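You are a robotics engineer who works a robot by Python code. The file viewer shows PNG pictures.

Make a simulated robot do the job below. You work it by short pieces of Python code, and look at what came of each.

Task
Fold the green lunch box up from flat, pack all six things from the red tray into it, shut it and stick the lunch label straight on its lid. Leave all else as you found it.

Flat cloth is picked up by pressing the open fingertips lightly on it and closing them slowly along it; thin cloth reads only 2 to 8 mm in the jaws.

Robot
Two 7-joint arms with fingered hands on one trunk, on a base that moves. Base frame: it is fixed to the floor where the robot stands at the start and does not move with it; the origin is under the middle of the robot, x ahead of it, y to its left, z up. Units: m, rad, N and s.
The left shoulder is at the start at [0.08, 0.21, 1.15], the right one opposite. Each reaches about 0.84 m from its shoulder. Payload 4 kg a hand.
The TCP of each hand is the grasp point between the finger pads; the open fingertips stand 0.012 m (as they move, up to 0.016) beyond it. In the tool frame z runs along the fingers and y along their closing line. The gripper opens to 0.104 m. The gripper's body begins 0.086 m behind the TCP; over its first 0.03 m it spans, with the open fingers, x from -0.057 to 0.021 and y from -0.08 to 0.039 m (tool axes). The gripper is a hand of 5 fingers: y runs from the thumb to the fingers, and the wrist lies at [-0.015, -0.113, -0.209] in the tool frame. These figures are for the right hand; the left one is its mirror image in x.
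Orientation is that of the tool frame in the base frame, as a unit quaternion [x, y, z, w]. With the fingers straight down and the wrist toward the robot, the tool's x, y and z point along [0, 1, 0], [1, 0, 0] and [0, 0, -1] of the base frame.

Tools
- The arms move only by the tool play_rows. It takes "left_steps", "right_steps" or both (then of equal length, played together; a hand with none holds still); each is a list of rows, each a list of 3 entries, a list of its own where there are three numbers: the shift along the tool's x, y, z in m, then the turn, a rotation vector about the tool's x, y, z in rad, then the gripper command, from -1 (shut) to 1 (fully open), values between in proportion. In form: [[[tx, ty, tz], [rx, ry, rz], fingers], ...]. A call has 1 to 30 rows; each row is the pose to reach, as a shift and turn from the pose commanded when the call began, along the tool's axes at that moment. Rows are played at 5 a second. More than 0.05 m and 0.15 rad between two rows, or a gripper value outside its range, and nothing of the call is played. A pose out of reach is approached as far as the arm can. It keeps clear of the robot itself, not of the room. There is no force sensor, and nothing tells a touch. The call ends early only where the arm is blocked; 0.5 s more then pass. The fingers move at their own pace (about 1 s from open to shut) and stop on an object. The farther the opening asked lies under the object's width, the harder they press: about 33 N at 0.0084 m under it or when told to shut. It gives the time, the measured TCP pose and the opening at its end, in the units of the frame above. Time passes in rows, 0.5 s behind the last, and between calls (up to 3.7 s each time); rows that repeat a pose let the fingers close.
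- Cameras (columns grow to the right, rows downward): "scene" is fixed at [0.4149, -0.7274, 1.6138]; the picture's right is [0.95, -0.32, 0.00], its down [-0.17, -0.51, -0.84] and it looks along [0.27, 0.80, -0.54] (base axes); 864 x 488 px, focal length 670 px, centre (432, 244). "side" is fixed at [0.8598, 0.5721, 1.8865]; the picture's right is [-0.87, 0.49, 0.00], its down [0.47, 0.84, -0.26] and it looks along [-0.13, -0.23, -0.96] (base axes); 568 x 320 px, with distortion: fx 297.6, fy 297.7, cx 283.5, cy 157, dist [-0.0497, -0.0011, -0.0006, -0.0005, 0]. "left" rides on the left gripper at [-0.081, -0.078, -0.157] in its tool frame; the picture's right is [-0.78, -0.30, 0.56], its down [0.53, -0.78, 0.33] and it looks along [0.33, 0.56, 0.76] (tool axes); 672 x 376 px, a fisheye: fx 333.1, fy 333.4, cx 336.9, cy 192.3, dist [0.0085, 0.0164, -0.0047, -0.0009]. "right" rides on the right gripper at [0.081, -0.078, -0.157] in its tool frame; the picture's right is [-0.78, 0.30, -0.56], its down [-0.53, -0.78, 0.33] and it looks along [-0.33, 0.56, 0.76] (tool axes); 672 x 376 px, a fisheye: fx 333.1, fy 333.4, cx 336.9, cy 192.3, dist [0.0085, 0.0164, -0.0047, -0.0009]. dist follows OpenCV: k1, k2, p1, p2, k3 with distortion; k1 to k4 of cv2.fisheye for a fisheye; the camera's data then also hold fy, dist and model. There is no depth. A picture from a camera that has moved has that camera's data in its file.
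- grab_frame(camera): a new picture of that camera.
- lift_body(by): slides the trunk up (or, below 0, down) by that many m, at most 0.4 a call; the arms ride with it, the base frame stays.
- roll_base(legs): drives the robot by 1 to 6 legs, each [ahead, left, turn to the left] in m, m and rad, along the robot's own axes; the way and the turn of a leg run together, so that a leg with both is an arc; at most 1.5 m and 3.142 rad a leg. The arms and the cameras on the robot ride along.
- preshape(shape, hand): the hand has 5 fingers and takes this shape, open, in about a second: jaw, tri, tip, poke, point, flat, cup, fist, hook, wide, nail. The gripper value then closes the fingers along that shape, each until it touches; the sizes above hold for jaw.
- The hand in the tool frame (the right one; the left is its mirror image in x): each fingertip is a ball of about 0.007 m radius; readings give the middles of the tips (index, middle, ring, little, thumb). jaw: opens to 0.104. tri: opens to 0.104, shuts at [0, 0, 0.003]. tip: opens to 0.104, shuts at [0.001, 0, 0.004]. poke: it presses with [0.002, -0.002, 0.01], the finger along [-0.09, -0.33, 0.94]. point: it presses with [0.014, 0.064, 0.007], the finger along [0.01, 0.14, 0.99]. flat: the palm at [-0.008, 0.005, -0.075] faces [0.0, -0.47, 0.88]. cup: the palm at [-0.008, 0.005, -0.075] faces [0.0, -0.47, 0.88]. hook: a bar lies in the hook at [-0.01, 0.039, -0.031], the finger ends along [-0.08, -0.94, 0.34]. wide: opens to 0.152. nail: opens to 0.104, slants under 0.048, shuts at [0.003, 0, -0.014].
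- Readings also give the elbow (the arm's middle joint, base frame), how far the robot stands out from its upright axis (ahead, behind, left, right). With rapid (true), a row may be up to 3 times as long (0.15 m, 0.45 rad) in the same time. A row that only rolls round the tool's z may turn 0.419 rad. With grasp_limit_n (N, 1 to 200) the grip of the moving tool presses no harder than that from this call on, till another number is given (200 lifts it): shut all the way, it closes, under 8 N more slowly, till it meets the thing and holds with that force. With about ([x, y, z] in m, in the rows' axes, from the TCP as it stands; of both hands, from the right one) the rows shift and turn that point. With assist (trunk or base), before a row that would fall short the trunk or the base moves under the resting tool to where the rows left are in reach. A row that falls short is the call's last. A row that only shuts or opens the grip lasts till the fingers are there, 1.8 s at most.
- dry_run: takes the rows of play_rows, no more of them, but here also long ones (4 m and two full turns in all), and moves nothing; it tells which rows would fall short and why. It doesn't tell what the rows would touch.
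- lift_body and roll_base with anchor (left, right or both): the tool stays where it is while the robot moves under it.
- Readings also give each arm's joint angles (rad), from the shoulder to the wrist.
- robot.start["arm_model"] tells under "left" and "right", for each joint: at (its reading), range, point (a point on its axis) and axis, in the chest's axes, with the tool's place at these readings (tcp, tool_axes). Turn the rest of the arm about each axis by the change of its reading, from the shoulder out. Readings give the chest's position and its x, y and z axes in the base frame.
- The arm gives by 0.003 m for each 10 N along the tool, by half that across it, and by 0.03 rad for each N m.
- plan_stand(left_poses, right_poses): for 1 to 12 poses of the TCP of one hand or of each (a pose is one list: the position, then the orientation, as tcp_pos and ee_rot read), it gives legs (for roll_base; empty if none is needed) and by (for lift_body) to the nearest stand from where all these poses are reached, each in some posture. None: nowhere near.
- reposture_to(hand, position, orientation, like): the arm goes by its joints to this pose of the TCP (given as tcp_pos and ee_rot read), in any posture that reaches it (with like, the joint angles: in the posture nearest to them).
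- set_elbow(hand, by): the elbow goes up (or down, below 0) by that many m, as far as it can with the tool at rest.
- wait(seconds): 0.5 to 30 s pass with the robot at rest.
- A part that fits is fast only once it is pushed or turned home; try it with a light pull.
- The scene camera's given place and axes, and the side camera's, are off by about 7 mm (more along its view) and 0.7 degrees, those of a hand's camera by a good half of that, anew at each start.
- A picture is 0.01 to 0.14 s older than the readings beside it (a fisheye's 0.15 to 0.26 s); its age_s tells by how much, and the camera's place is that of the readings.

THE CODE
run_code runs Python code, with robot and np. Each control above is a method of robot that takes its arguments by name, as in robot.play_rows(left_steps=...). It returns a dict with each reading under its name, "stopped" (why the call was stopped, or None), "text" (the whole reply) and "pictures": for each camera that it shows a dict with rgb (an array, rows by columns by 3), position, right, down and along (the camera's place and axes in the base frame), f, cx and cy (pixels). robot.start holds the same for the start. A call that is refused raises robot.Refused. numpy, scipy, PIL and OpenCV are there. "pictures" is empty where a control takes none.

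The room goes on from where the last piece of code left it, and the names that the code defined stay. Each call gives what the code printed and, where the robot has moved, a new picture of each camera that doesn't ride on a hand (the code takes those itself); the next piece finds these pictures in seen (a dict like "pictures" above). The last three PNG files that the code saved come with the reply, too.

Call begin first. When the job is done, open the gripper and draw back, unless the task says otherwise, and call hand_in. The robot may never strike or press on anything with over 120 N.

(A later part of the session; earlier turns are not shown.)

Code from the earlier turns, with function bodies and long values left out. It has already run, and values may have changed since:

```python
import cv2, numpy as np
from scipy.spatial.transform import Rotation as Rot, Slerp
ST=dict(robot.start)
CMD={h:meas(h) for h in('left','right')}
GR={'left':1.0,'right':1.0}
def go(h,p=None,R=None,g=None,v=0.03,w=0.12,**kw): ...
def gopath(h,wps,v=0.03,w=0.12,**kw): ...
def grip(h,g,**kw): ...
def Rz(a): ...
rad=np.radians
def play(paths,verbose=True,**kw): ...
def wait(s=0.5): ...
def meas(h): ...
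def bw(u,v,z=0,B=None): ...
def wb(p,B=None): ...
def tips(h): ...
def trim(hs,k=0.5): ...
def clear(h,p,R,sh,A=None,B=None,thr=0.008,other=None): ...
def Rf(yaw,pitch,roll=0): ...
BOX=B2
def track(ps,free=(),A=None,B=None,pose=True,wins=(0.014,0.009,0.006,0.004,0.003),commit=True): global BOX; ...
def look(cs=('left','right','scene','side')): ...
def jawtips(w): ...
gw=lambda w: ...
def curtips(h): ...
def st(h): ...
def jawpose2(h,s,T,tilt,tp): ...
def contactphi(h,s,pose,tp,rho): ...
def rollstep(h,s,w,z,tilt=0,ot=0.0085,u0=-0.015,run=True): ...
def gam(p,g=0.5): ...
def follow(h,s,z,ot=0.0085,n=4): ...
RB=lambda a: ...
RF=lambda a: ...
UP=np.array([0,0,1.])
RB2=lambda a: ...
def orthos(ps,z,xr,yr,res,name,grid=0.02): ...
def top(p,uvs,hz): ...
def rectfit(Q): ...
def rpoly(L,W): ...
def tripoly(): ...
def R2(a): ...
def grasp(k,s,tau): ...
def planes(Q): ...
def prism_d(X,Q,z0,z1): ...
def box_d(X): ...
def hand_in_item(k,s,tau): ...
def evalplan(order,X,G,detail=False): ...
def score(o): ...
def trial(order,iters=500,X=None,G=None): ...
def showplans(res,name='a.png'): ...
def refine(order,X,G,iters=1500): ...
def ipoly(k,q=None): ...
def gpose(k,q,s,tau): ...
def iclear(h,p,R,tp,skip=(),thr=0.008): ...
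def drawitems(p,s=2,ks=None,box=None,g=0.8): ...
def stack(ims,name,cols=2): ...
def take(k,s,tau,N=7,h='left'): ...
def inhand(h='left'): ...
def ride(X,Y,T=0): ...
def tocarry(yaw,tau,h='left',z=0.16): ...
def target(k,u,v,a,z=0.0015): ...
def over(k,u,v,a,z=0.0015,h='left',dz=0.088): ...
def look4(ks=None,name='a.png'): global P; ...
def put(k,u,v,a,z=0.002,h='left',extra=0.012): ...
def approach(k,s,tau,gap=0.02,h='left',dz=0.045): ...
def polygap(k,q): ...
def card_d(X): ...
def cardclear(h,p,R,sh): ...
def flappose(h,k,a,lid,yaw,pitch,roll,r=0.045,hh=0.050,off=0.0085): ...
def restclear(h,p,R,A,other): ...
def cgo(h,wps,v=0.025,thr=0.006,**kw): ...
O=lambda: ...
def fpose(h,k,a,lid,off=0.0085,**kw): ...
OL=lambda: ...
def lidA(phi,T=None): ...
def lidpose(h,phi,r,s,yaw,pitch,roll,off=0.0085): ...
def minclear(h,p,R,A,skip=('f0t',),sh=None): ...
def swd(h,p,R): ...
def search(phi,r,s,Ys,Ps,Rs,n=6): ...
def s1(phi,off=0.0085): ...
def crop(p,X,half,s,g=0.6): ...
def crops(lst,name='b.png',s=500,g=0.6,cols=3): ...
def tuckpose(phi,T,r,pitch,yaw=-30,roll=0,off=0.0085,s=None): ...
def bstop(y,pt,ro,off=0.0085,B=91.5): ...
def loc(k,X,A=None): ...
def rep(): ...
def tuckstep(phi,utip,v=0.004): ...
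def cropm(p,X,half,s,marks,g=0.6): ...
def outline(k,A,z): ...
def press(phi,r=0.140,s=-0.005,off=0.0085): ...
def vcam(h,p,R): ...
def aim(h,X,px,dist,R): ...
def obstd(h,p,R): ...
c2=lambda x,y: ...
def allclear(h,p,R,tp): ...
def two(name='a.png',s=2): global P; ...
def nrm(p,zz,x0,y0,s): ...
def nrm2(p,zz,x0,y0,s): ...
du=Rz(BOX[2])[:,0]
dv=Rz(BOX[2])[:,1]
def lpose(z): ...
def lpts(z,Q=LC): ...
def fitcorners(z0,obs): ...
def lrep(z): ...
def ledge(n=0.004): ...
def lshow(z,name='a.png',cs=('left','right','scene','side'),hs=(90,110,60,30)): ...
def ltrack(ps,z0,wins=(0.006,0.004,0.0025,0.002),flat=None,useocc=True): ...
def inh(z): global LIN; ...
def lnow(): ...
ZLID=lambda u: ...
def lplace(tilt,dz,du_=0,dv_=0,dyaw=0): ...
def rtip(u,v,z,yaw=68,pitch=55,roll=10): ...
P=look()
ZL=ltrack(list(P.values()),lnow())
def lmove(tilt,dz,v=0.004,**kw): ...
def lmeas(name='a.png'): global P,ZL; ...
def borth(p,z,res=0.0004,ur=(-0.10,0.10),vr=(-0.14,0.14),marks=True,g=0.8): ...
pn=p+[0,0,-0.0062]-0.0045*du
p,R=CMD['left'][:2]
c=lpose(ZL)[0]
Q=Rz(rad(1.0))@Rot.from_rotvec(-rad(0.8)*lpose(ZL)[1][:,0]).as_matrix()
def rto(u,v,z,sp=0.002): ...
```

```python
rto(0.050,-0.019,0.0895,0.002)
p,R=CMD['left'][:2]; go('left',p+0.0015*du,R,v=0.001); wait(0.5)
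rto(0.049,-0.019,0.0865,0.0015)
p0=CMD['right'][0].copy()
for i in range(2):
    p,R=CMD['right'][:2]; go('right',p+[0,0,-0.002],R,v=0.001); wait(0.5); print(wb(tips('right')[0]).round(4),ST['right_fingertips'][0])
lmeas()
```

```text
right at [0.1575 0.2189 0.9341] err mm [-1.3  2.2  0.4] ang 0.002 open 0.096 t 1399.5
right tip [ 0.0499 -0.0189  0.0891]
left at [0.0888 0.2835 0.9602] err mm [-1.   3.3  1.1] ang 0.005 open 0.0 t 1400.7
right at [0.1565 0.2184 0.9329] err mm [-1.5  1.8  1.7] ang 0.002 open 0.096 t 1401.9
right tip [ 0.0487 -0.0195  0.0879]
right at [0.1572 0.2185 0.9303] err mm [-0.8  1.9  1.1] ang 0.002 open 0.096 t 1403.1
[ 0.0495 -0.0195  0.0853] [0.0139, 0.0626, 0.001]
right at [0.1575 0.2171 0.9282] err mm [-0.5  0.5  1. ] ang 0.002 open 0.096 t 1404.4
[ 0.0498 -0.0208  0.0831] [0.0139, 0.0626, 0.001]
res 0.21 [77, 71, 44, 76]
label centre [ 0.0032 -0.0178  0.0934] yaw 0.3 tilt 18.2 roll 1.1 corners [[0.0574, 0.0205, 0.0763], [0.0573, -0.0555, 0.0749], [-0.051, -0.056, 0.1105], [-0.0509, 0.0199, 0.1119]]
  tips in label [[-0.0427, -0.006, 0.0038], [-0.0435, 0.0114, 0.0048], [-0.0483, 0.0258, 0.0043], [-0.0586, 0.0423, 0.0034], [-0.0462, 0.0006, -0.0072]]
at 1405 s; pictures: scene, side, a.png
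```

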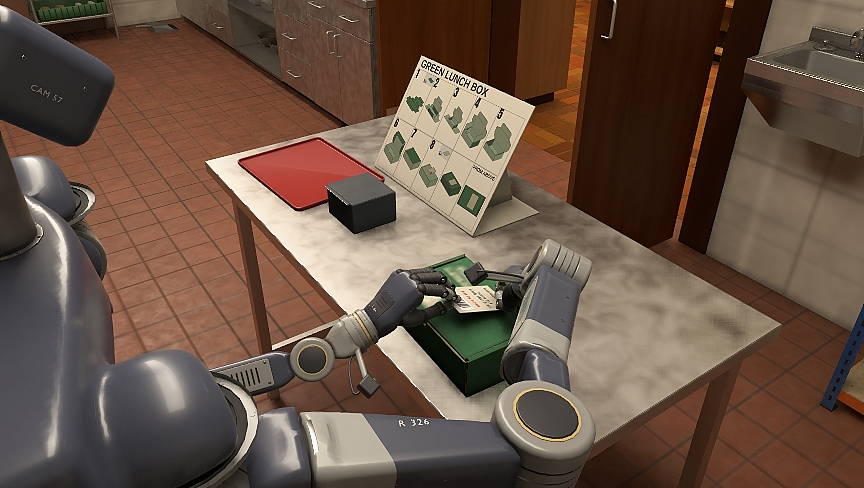

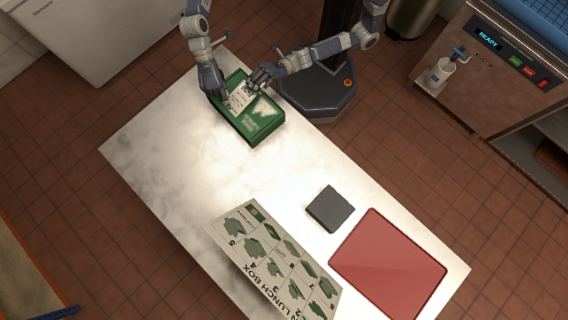

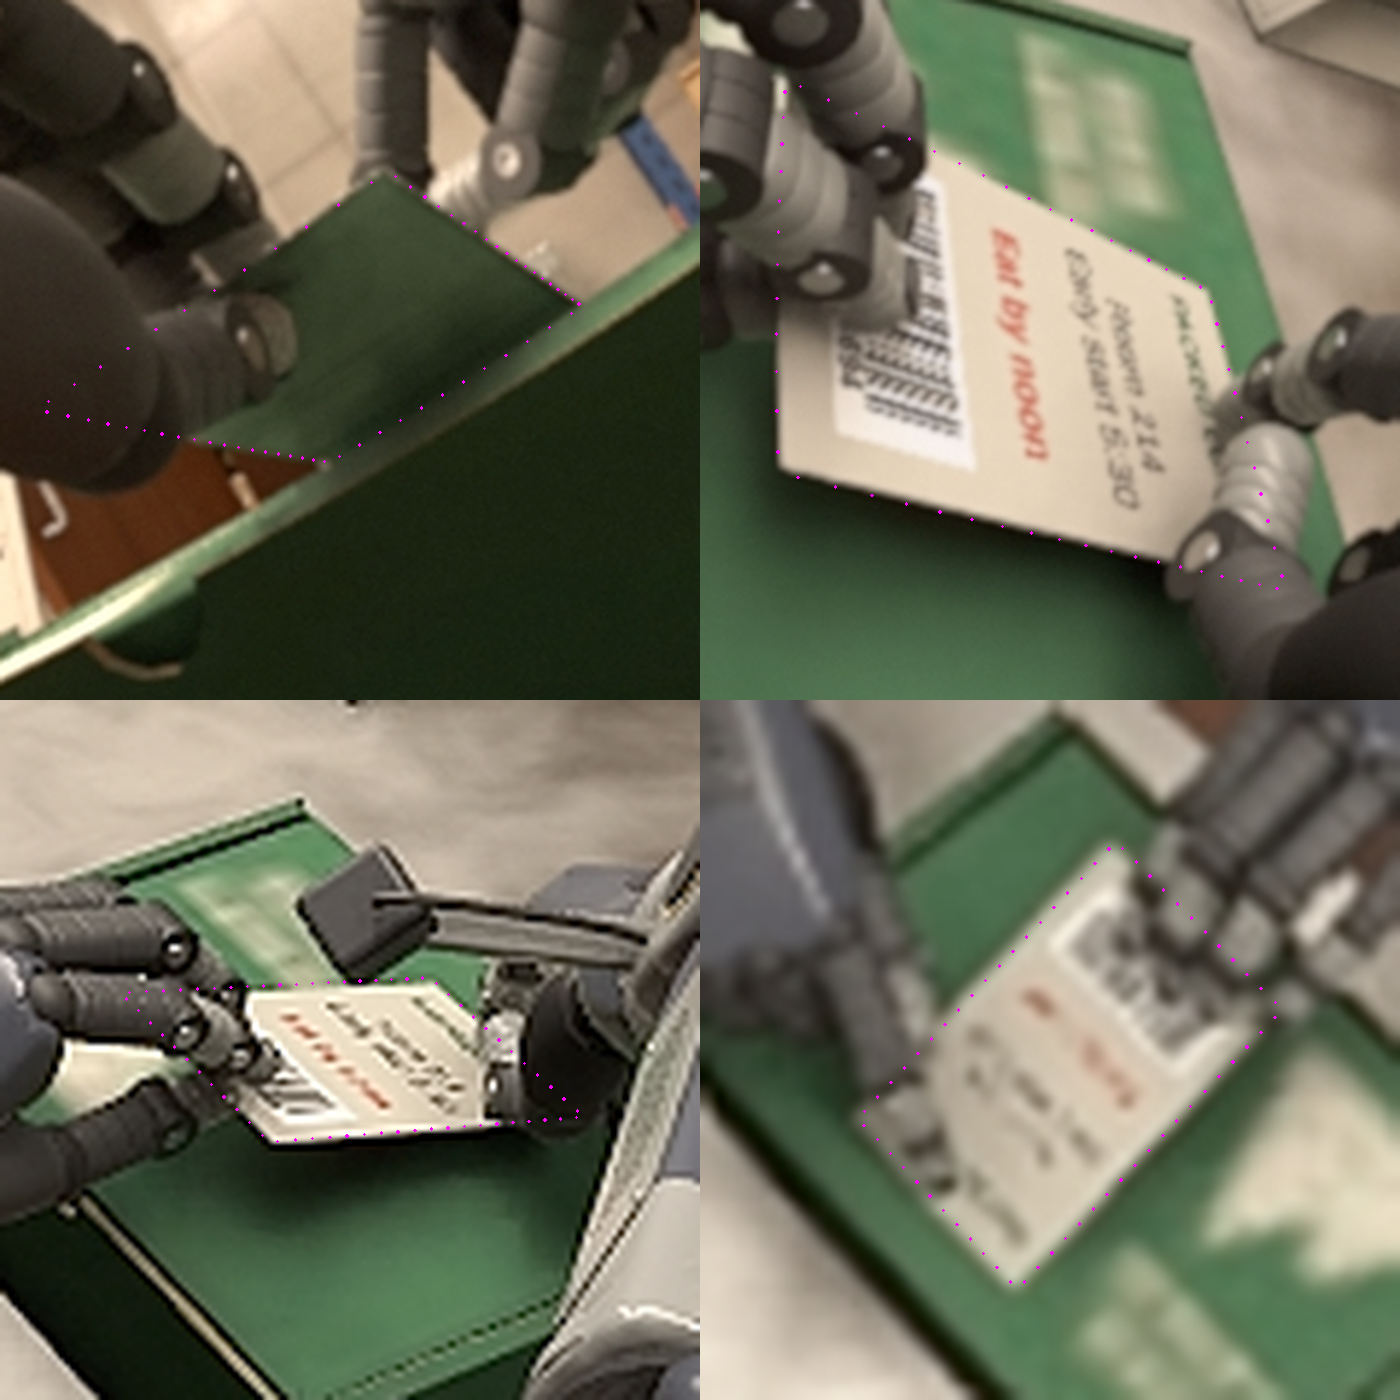

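```python
for i in range(2):
    p,R=CMD['right'][:2]; go('right',p+[0,0,-0.00125],R,v=0.001); wait(0.5); print(wb(tips('right')[0]).round(4),ST['right_fingertips'][0], (meas('right')[0]-CMD['right'][0]).round(4))
lmeas()
```

```text
right at [0.1574 0.2192 0.9259] err mm [-0.6  2.6 -0.1] ang 0.002 open 0.0002 t 1405.7
[ 0.0506 -0.0184  0.0822] [0.0133, 0.0635, -0.0004] [-0.0007  0.0026 -0.0002]
right at [0.1571 0.219  0.926 ] err mm [-0.9  2.4  1.3] ang 0.007 open 0.0002 t 1407.0
[ 0.0505 -0.0187  0.0829] [0.0133, 0.0635, -0.0004] [-0.001   0.0025  0.0015]
res 0.4 [58, 54, 45, 76]
label centre [ 0.0038 -0.0184  0.0901] yaw -0.9 tilt 21.6 roll -0.3 corners [[0.0573, 0.0188, 0.0689], [0.0563, -0.0572, 0.0693], [-0.0497, -0.0556, 0.1112], [-0.0487, 0.0204, 0.1109]]
  tips in label [[-0.0449, -0.0063, 0.0041], [-0.0456, 0.0099, 0.005], [-0.0511, 0.0254, 0.0047], [-0.0617, 0.0416, 0.0034], [-0.0461, 0.0002, -0.0078]]
at 1407 s; pictures: scene, side, a.png
```

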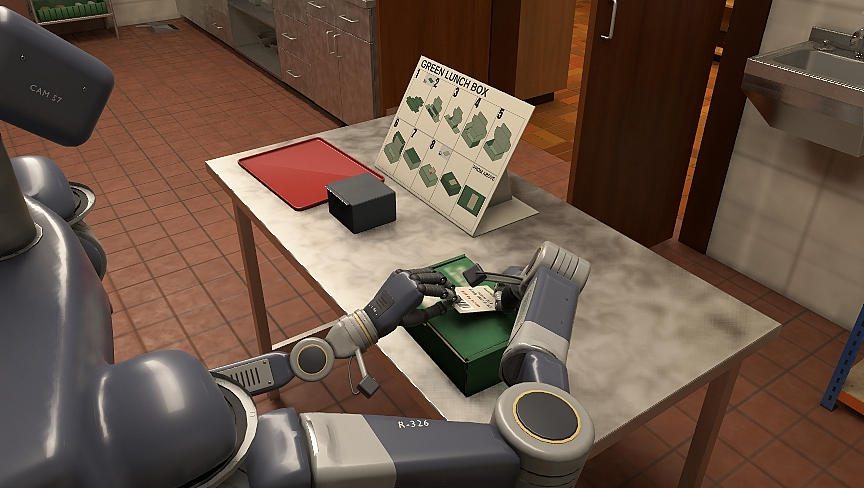

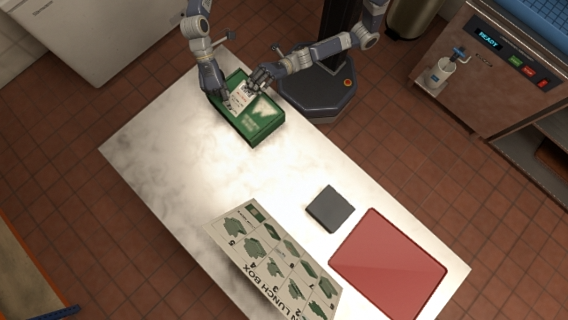

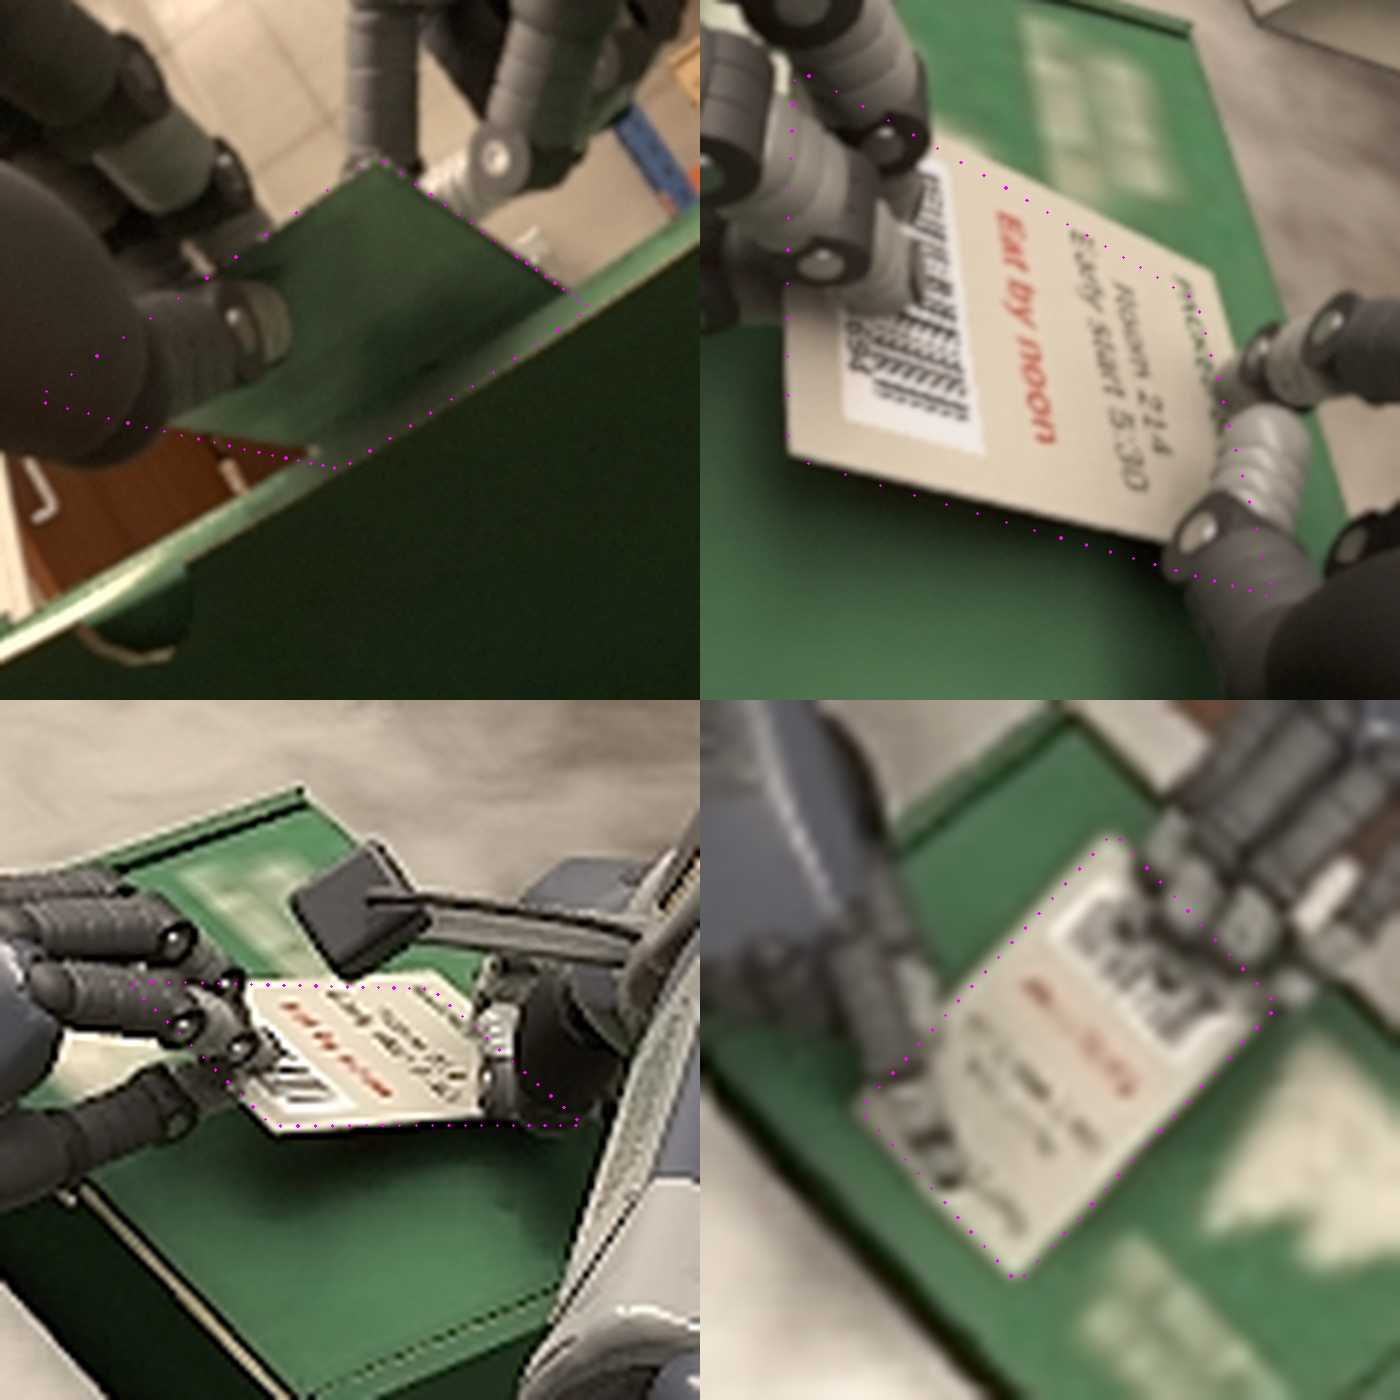

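```python
ZL=np.r_[bw(0.0032,-0.018,0.0934),BOX[2],rad(18.2),0]
p,R=CMD['left'][:2]; print(clear('left',p,R,jawtips(0.008),thr=0.015),'||',clear('left',p-0.03*du,R,jawtips(0.008),thr=0.015))
grip('left',gw(0.008)); wait(0.6)
print(np.array([wb(t) for t in tips('left')]).round(4))
ZL=np.r_[bw(0.0025,-0.018,0.091),BOX[2],rad(15.5),0]
lmeas(); print(wb(tips('right')[0]).round(4),ST['right_fingertips'][0])
```

```text
F:thp 9 | lid:thp 7 | T:thp 8 || F:tht 10 | lid:tht 12 | T:tht 12
left at [0.0886 0.2835 0.9603] err mm [-1.2  3.3  1.2] ang 0.007 open 0.0066 t 1408.8
[[-0.0354 -0.0248  0.1151]
 [-0.0343 -0.0081  0.1152]
 [-0.0389  0.0083  0.1181]
 [-0.0506  0.0235  0.1201]
 [-0.0437 -0.0174  0.0941]]
res 0.2 [69, 73, 44, 75]
label centre [ 0.0033 -0.0173  0.091 ] yaw 0.5 tilt 15.7 roll 0.9 corners [[0.058, 0.0211, 0.0762], [0.0583, -0.0548, 0.075], [-0.0514, -0.0558, 0.1059], [-0.0518, 0.0202, 0.1071]]
  tips in label [[-0.0438, -0.0069, 0.0128], [-0.0426, 0.0098, 0.013], [-0.0477, 0.0262, 0.0143], [-0.0594, 0.0415, 0.0128], [-0.0461, 0.0002, -0.0098]]
[ 0.0504 -0.0183  0.0823] [0.0133, 0.0635, -0.0004]
at 1409 s; pictures: scene, side, a.png
```

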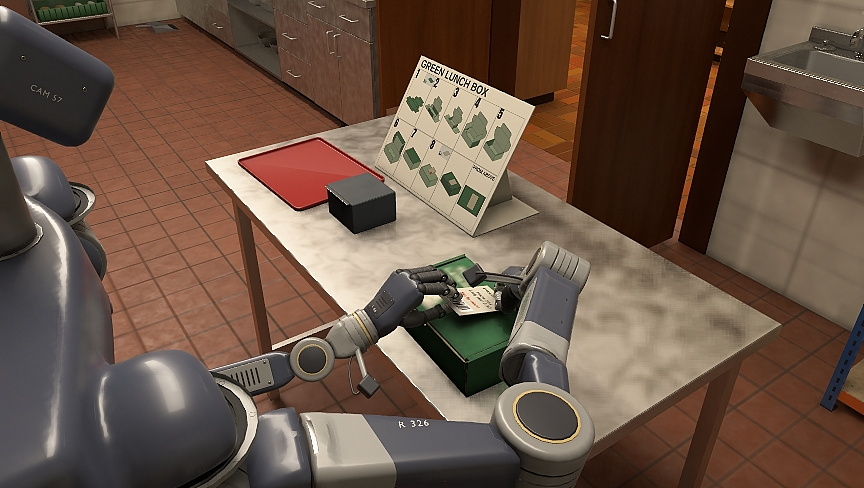

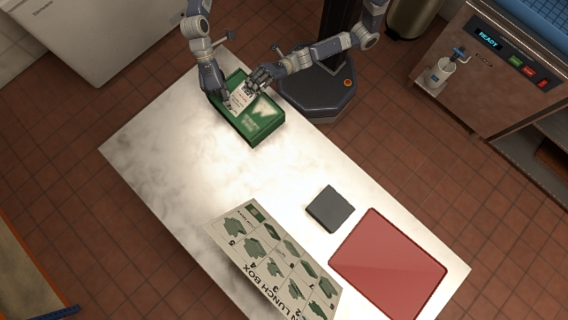

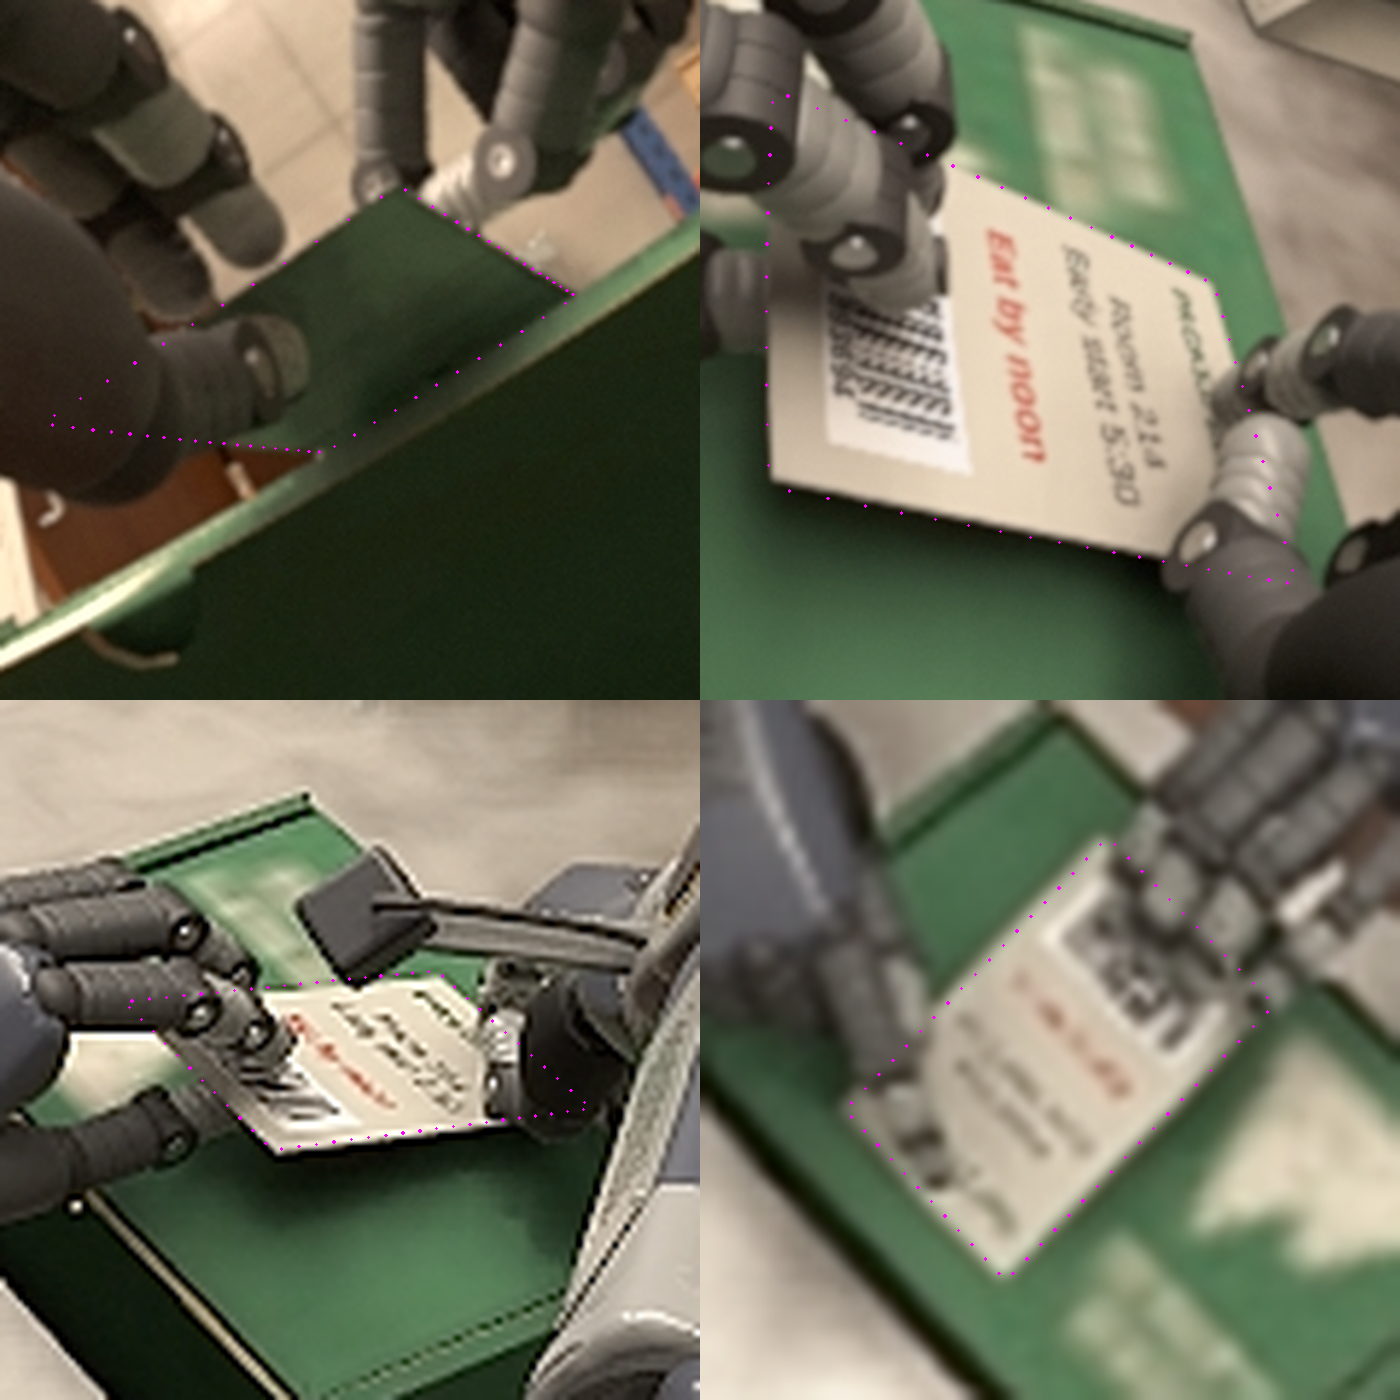

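```python
def both(dl,dr,n):
    pl,Rl=CMD['left'][:2]; pr,Rr=CMD['right'][:2]
    play({'left':[(pl+dl*(i+1)/n,Rl,GR['left']) for i in range(n)],'right':[(pr+dr*(i+1)/n,Rr,GR['right']) for i in range(n)]}); wait(0.5)
p,R=CMD['left'][:2]
for d in (-0.004*du-0.005*UP,-0.010*du-0.008*UP,-0.03*du-0.008*UP): print(clear('left',p+d,R,curtips('left'),thr=0.01))
both(-0.004*du-0.005*UP,-0.0005*UP,4)
ZL=np.r_[bw(0.002,-0.018,0.088),BOX[2],rad(12.5),0]; lmeas(None)
both(-0.005*du-0.002*UP,-0.0005*UP,4)
ZL=np.r_[bw(0.002,-0.018,0.0865),BOX[2],rad(11),0]; lmeas(); print(wb(tips('right')[0]).round(4),ST['right_fingertips'][0],wb(tips('left')[4]).round(4))
```

```text
F:thp 1 | lid:thp -1 | T:thp 0
F:thp -3 | lid:thp -4 | T:thp -4
F:tht 1 | lid:tht 4 | T:tht 4
left at [0.0848 0.2832 0.9551] err mm [-1.   2.8  1. ] ang 0.005 open 0.0066 t 1410.7
right at [0.1579 0.22   0.9254] err mm [-0.1  3.4  1.2] ang 0.002 open 0.0959 t 1410.7
res 0.3 [70, 72, 47, 76]
label centre [ 0.0021 -0.0185  0.0888] yaw 0.3 tilt 12.3 roll 0.2 corners [[0.0577, 0.0198, 0.0768], [0.058, -0.0562, 0.0766], [-0.0534, -0.0568, 0.1008], [-0.0537, 0.0192, 0.101]]
  tips in label [[-0.0449, -0.0063, 0.0117], [-0.0438, 0.0104, 0.012], [-0.0489, 0.0268, 0.0139], [-0.0607, 0.0419, 0.0134], [-0.0486, 0.001, -0.0106]]
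left at [0.0799 0.283  0.9547] err mm [-0.9  2.4  2.6] ang 0.007 open 0.0066 t 1412.4
right at [0.1567 0.2188 0.9241] err mm [-1.3  2.2  0.4] ang 0.002 open 0.0 t 1412.4
res 0.27 [71, 73, 47, 78]
label centre [ 0.0021 -0.018   0.0865] yaw 0.1 tilt 12.0 roll 0.9 corners [[0.0579, 0.0202, 0.0752], [0.0579, -0.0558, 0.074], [-0.0536, -0.0561, 0.0978], [-0.0536, 0.0199, 0.099]]
  tips in label [[-0.0501, -0.0072, 0.0129], [-0.049, 0.0095, 0.013], [-0.0542, 0.0259, 0.0146], [-0.066, 0.0411, 0.014], [-0.0539, -0.0002, -0.0095]]
[ 0.0496 -0.0191  0.08  ] [0.0135, 0.0628, -0.0003] [-0.0526 -0.0181  0.0885]
at 1413 s; pictures: scene, side, a.png
```

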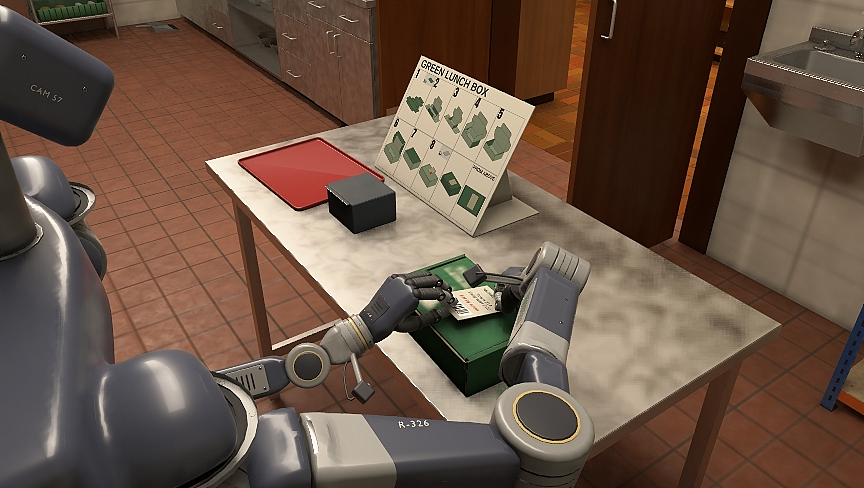

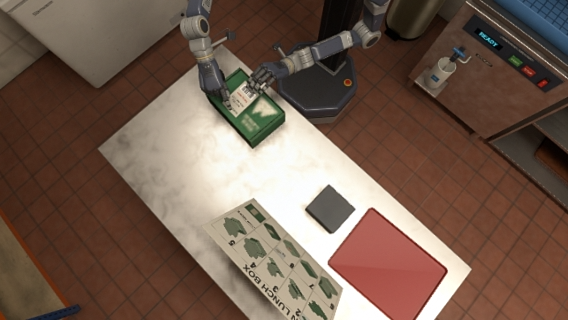

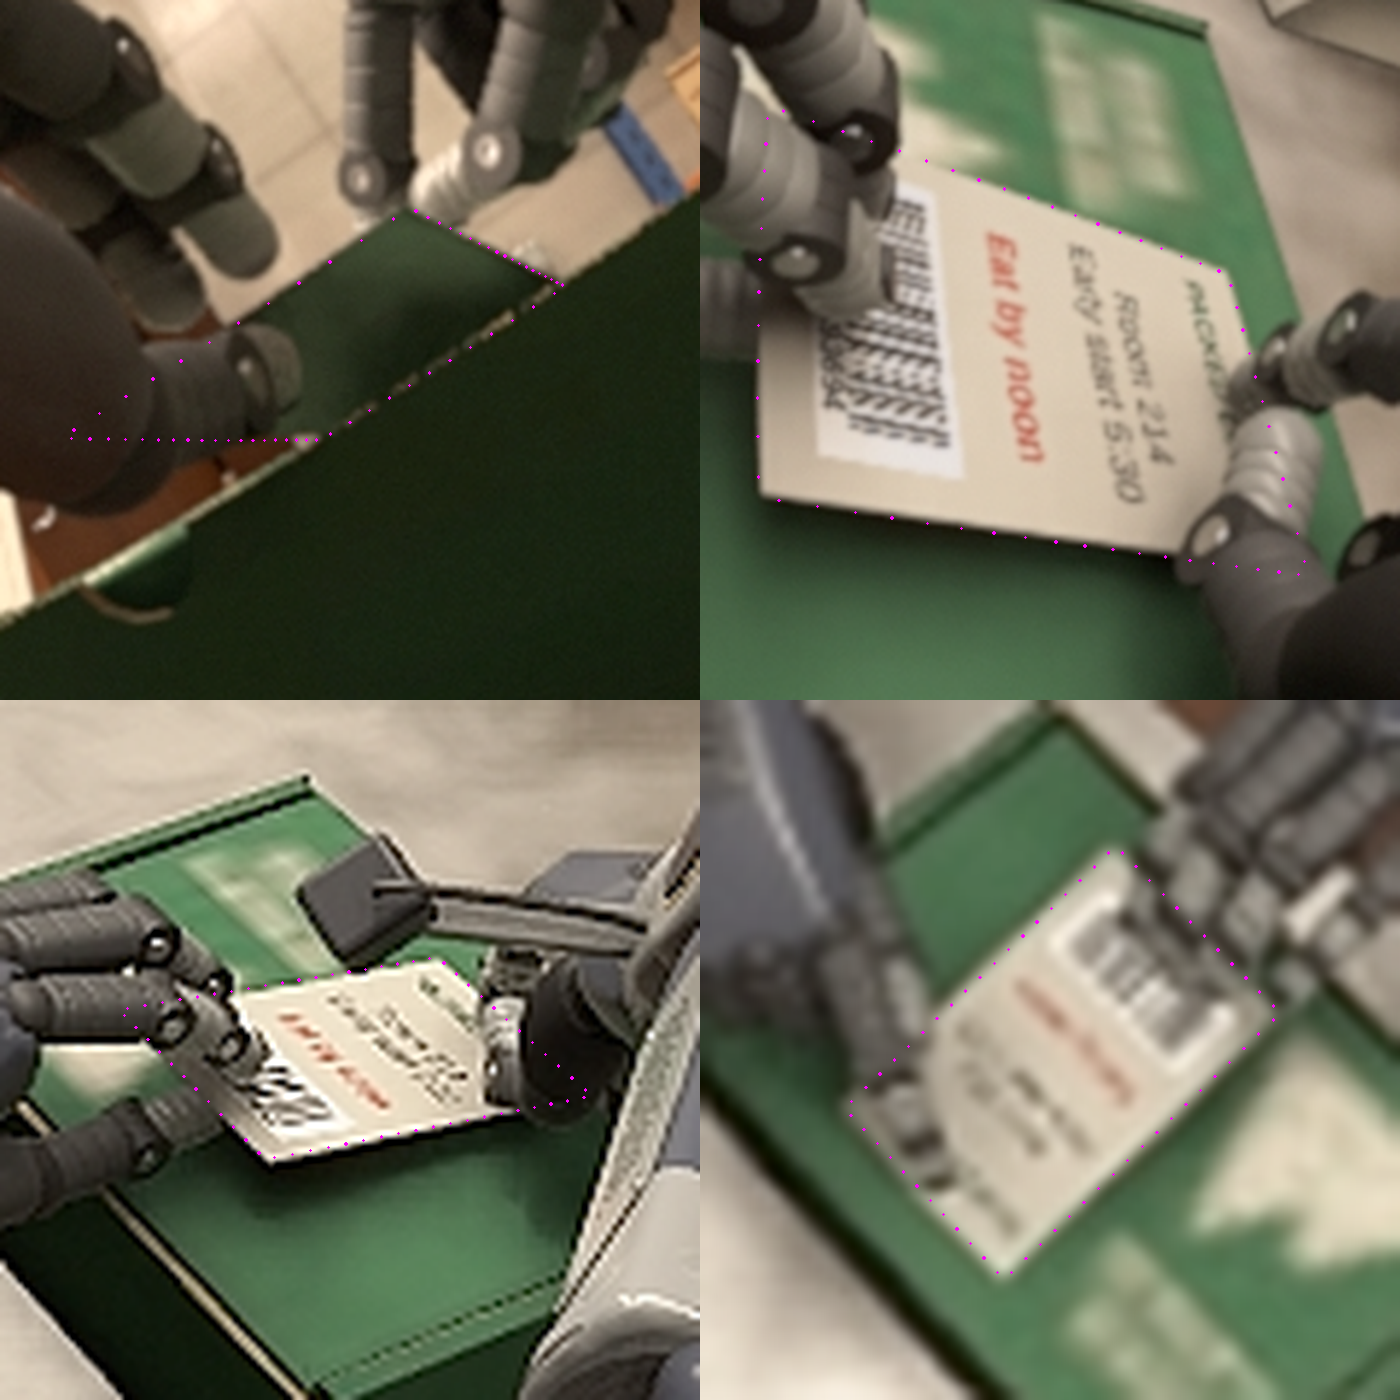

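```python
both(-0.002*du+0.0025*UP,-0.0003*UP,2)
both(-0.02*du,-0.0008*UP,10)
ZL=np.r_[bw(0.001,-0.018,0.0745),BOX[2],rad(-0.8),0]; lmeas(); print(wb(tips('right')[0]).round(4),ST['right_fingertips'][0],wb(tips('left')[4]).round(4))
track(list(P.values()),(),commit=False)
stack([borth(P[c],0.0735) for c in ('right','scene')],'b.png')
```

```text
left at [0.0773 0.2844 0.9558] err mm [-1.5  3.7  1.2] ang 0.007 open 0.0066 t 1413.8
right at [0.1586 0.2198 0.924 ] err mm [0.6 3.2 0.6] ang 0.002 open 0.0 t 1413.8
left at [0.0578 0.2848 0.9556] err mm [-1.  3.  1.] ang 0.007 open 0.0073 t 1416.7
right at [0.1573 0.2182 0.9232] err mm [-0.7  1.6  0.6] ang 0.001 open 0.0956 t 1416.7
res 0.28 [86, 85, 55, 104]
label centre [ 0.0002 -0.0183  0.0731] yaw 1.1 tilt 0.6 roll 0.4 corners [[0.0564, 0.0208, 0.0728], [0.0579, -0.0552, 0.0722], [-0.0561, -0.0574, 0.0734], [-0.0575, 0.0186, 0.074]]
  tips in label [[-0.0658, -0.0058, 0.0384], [-0.0651, 0.0123, 0.0392], [-0.0682, 0.0277, 0.0413], [-0.0785, 0.0435, 0.0469], [-0.0744, 0.0021, 0.0175]]
[ 0.049  -0.0192  0.0806] [0.0149, 0.0628, -0.0013] [-0.074  -0.0177  0.0914]
BOX [ 0.1317  0.2992 -0.046 ] {} res 0.57 [131, 299, 114, 243]
at 1417 s; pictures: scene, side, a.png, b.png
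```

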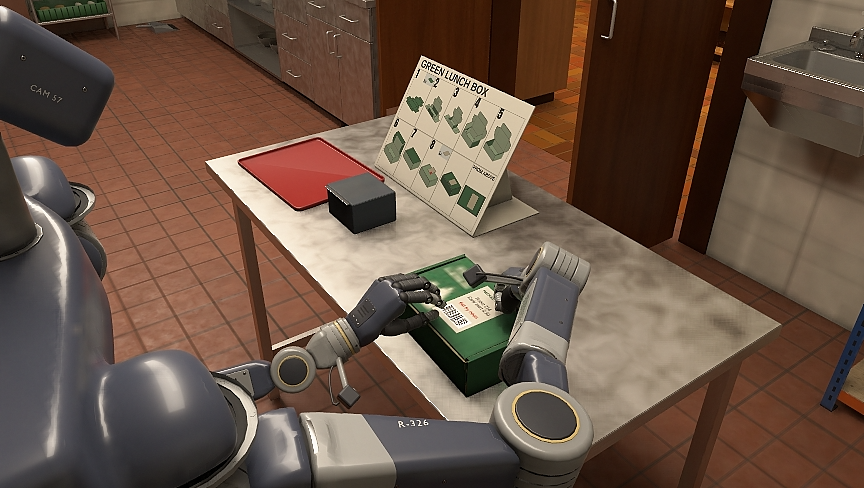

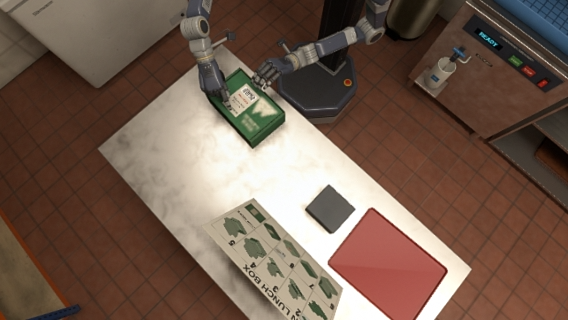

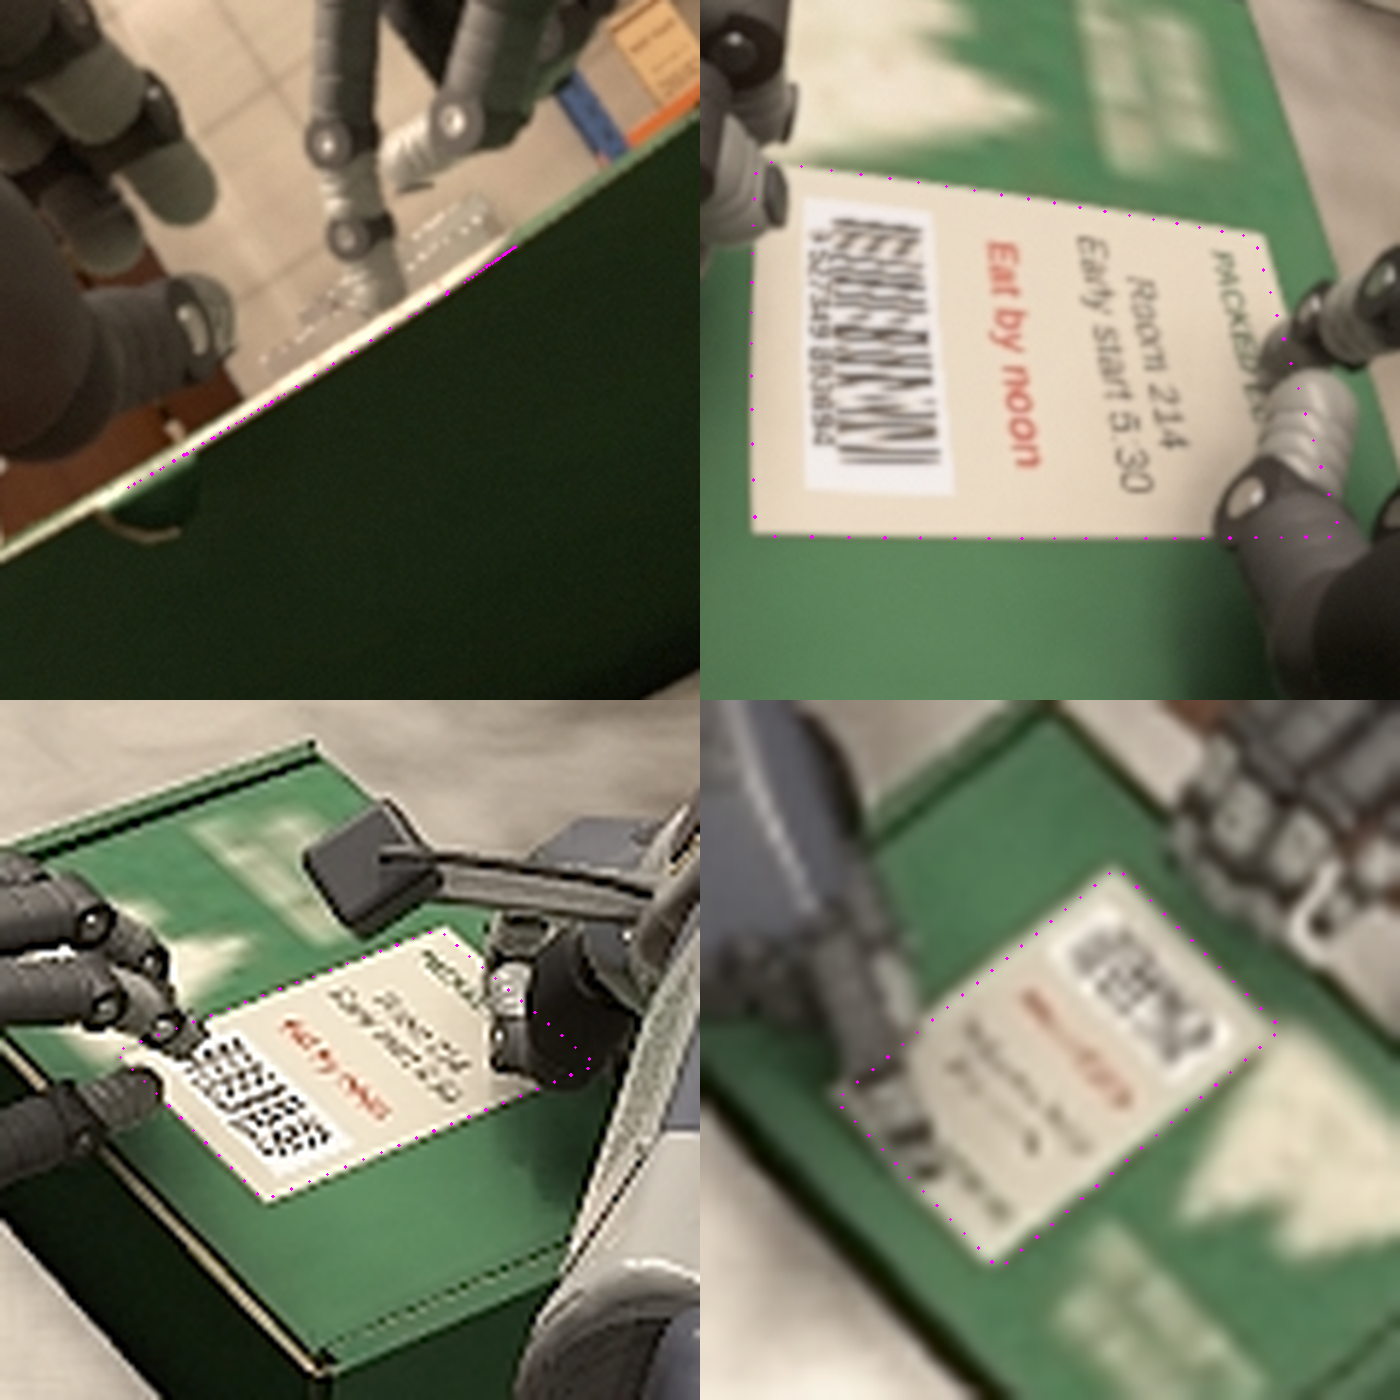

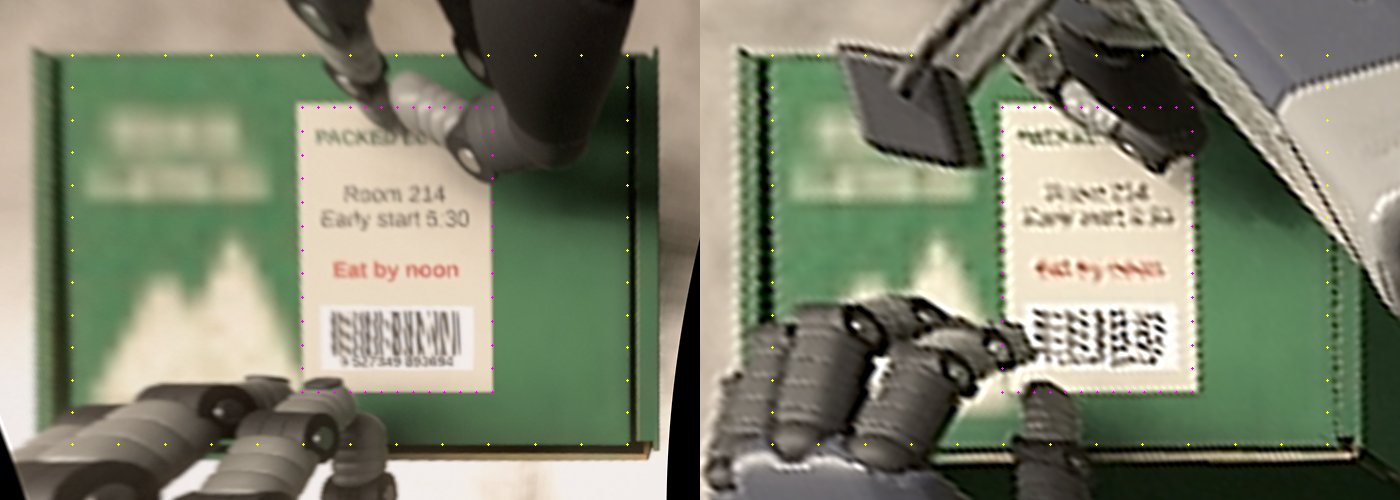

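```python
p,R=CMD['left'][:2]
cgo('left',[(p-0.03*du+0.012*UP,R,GR['left']),(np.array([0.0,0.36,1.02]),Rf(-10,10,0),GR['left']),(np.array([0.05,0.47,1.04]),Rf(-35,35,0),GR['left'])],thr=0.005)
def rstat(): print('   tip',wb(tips('right')[0]).round(4),'finger',ST['right_fingertips'][0],'err',((meas('right')[0]-CMD['right'][0])*1000).round(1))
p,R=CMD['right'][:2]; go('right',p-0.003*UP,R,v=0.001); wait(1.0); rstat()
p,R=CMD['right'][:2]; go('right',p+0.018*UP,R,v=0.004); wait(0.5); rstat()
def pressat(u,v,depth,hold=1.0):
    p,R=rtip(u,v,0.094); gopath('right',[(p,R,1)],v=0.012); trim('right')
    z0=wb(tips('right')[0])[2]; p,R=CMD['right'][:2]
    go('right',p-(z0-0.0805)*UP,R,v=0.004,verbose=False)
    for d in depth:
        go('right',p-(z0-0.0805+d)*UP,R,v=0.0015,verbose=False); wait(0.6); print(' depth',d,end=''); rstat()
    wait(hold)
    global PPR; PPR=look(('left','scene'))
    go('right',p,R,v=0.004,verbose=False)
pressat(0.0,-0.019,(0.003,0.006,0.009))
lmeas(); stack([borth(P[c],0.072) for c in ('right','scene')],'b.png')
```

```text
card 0.307
every row is in reach
left fingertips at the last pose, as now bent (base frame): [[0.631, 0.243, 1.042], [0.636, 0.259, 1.042], [0.64, 0.275, 1.045], [0.641, 0.29, 1.057], [0.613, 0.256, 1.032]]
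left at [0.0483 0.4733 1.0403] err mm [-1.7  3.3  0.3] ang 0.004 open 0.0073 t 1421.0
right at [0.1581 0.2199 0.9222] err mm [0.1 3.3 2.6] ang 0.008 open 0.0 t 1422.1
   tip [ 0.0505 -0.0179  0.078 ] finger [0.0137, 0.0626, 0.0001] err [-0.1  3.7  2.3]
right at [0.1575 0.2181 0.9378] err mm [-0.5  1.5  0.2] ang 0.004 open 0.0 t 1425.0
   tip [ 0.0501 -0.02    0.0936] finger [0.0137, 0.0626, 0.0001] err [-0.6  1.5  0.3]
right at [0.1066 0.2222 0.9361] err mm [-0.6  1.5 -1.8] ang 0.006 open 0.0 t 1426.9
 depth 0.003   tip [-0.0017 -0.019   0.0781] finger [0.0139, 0.0622, -0.0001] err [-1.2  1.3  0.4]
 depth 0.006   tip [-0.0004 -0.0199  0.0773] finger [0.014, 0.0631, 0.0002] err [-0.3 -0.5  2.4]
 depth 0.009   tip [-0.0025 -0.0188  0.0769] finger [0.0139, 0.0617, 0.0] err [-1.7  2.   4.1]
res 0.35 [113, 77, 57, 118]
label centre [-0.0003 -0.019   0.0743] yaw 0.2 tilt -1.9 roll -0.3 corners [[0.0566, 0.0192, 0.076], [0.0569, -0.0568, 0.0764], [-0.0571, -0.0573, 0.0726], [-0.0574, 0.0187, 0.0722]]
  tips in label [[-0.0803, 0.1771, 0.119], [-0.0706, 0.1924, 0.1188], [-0.0638, 0.2063, 0.1222], [-0.0589, 0.2218, 0.1332], [-0.0949, 0.194, 0.1104]]
at 1436 s; pictures: scene, side, a.png, b.png
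```

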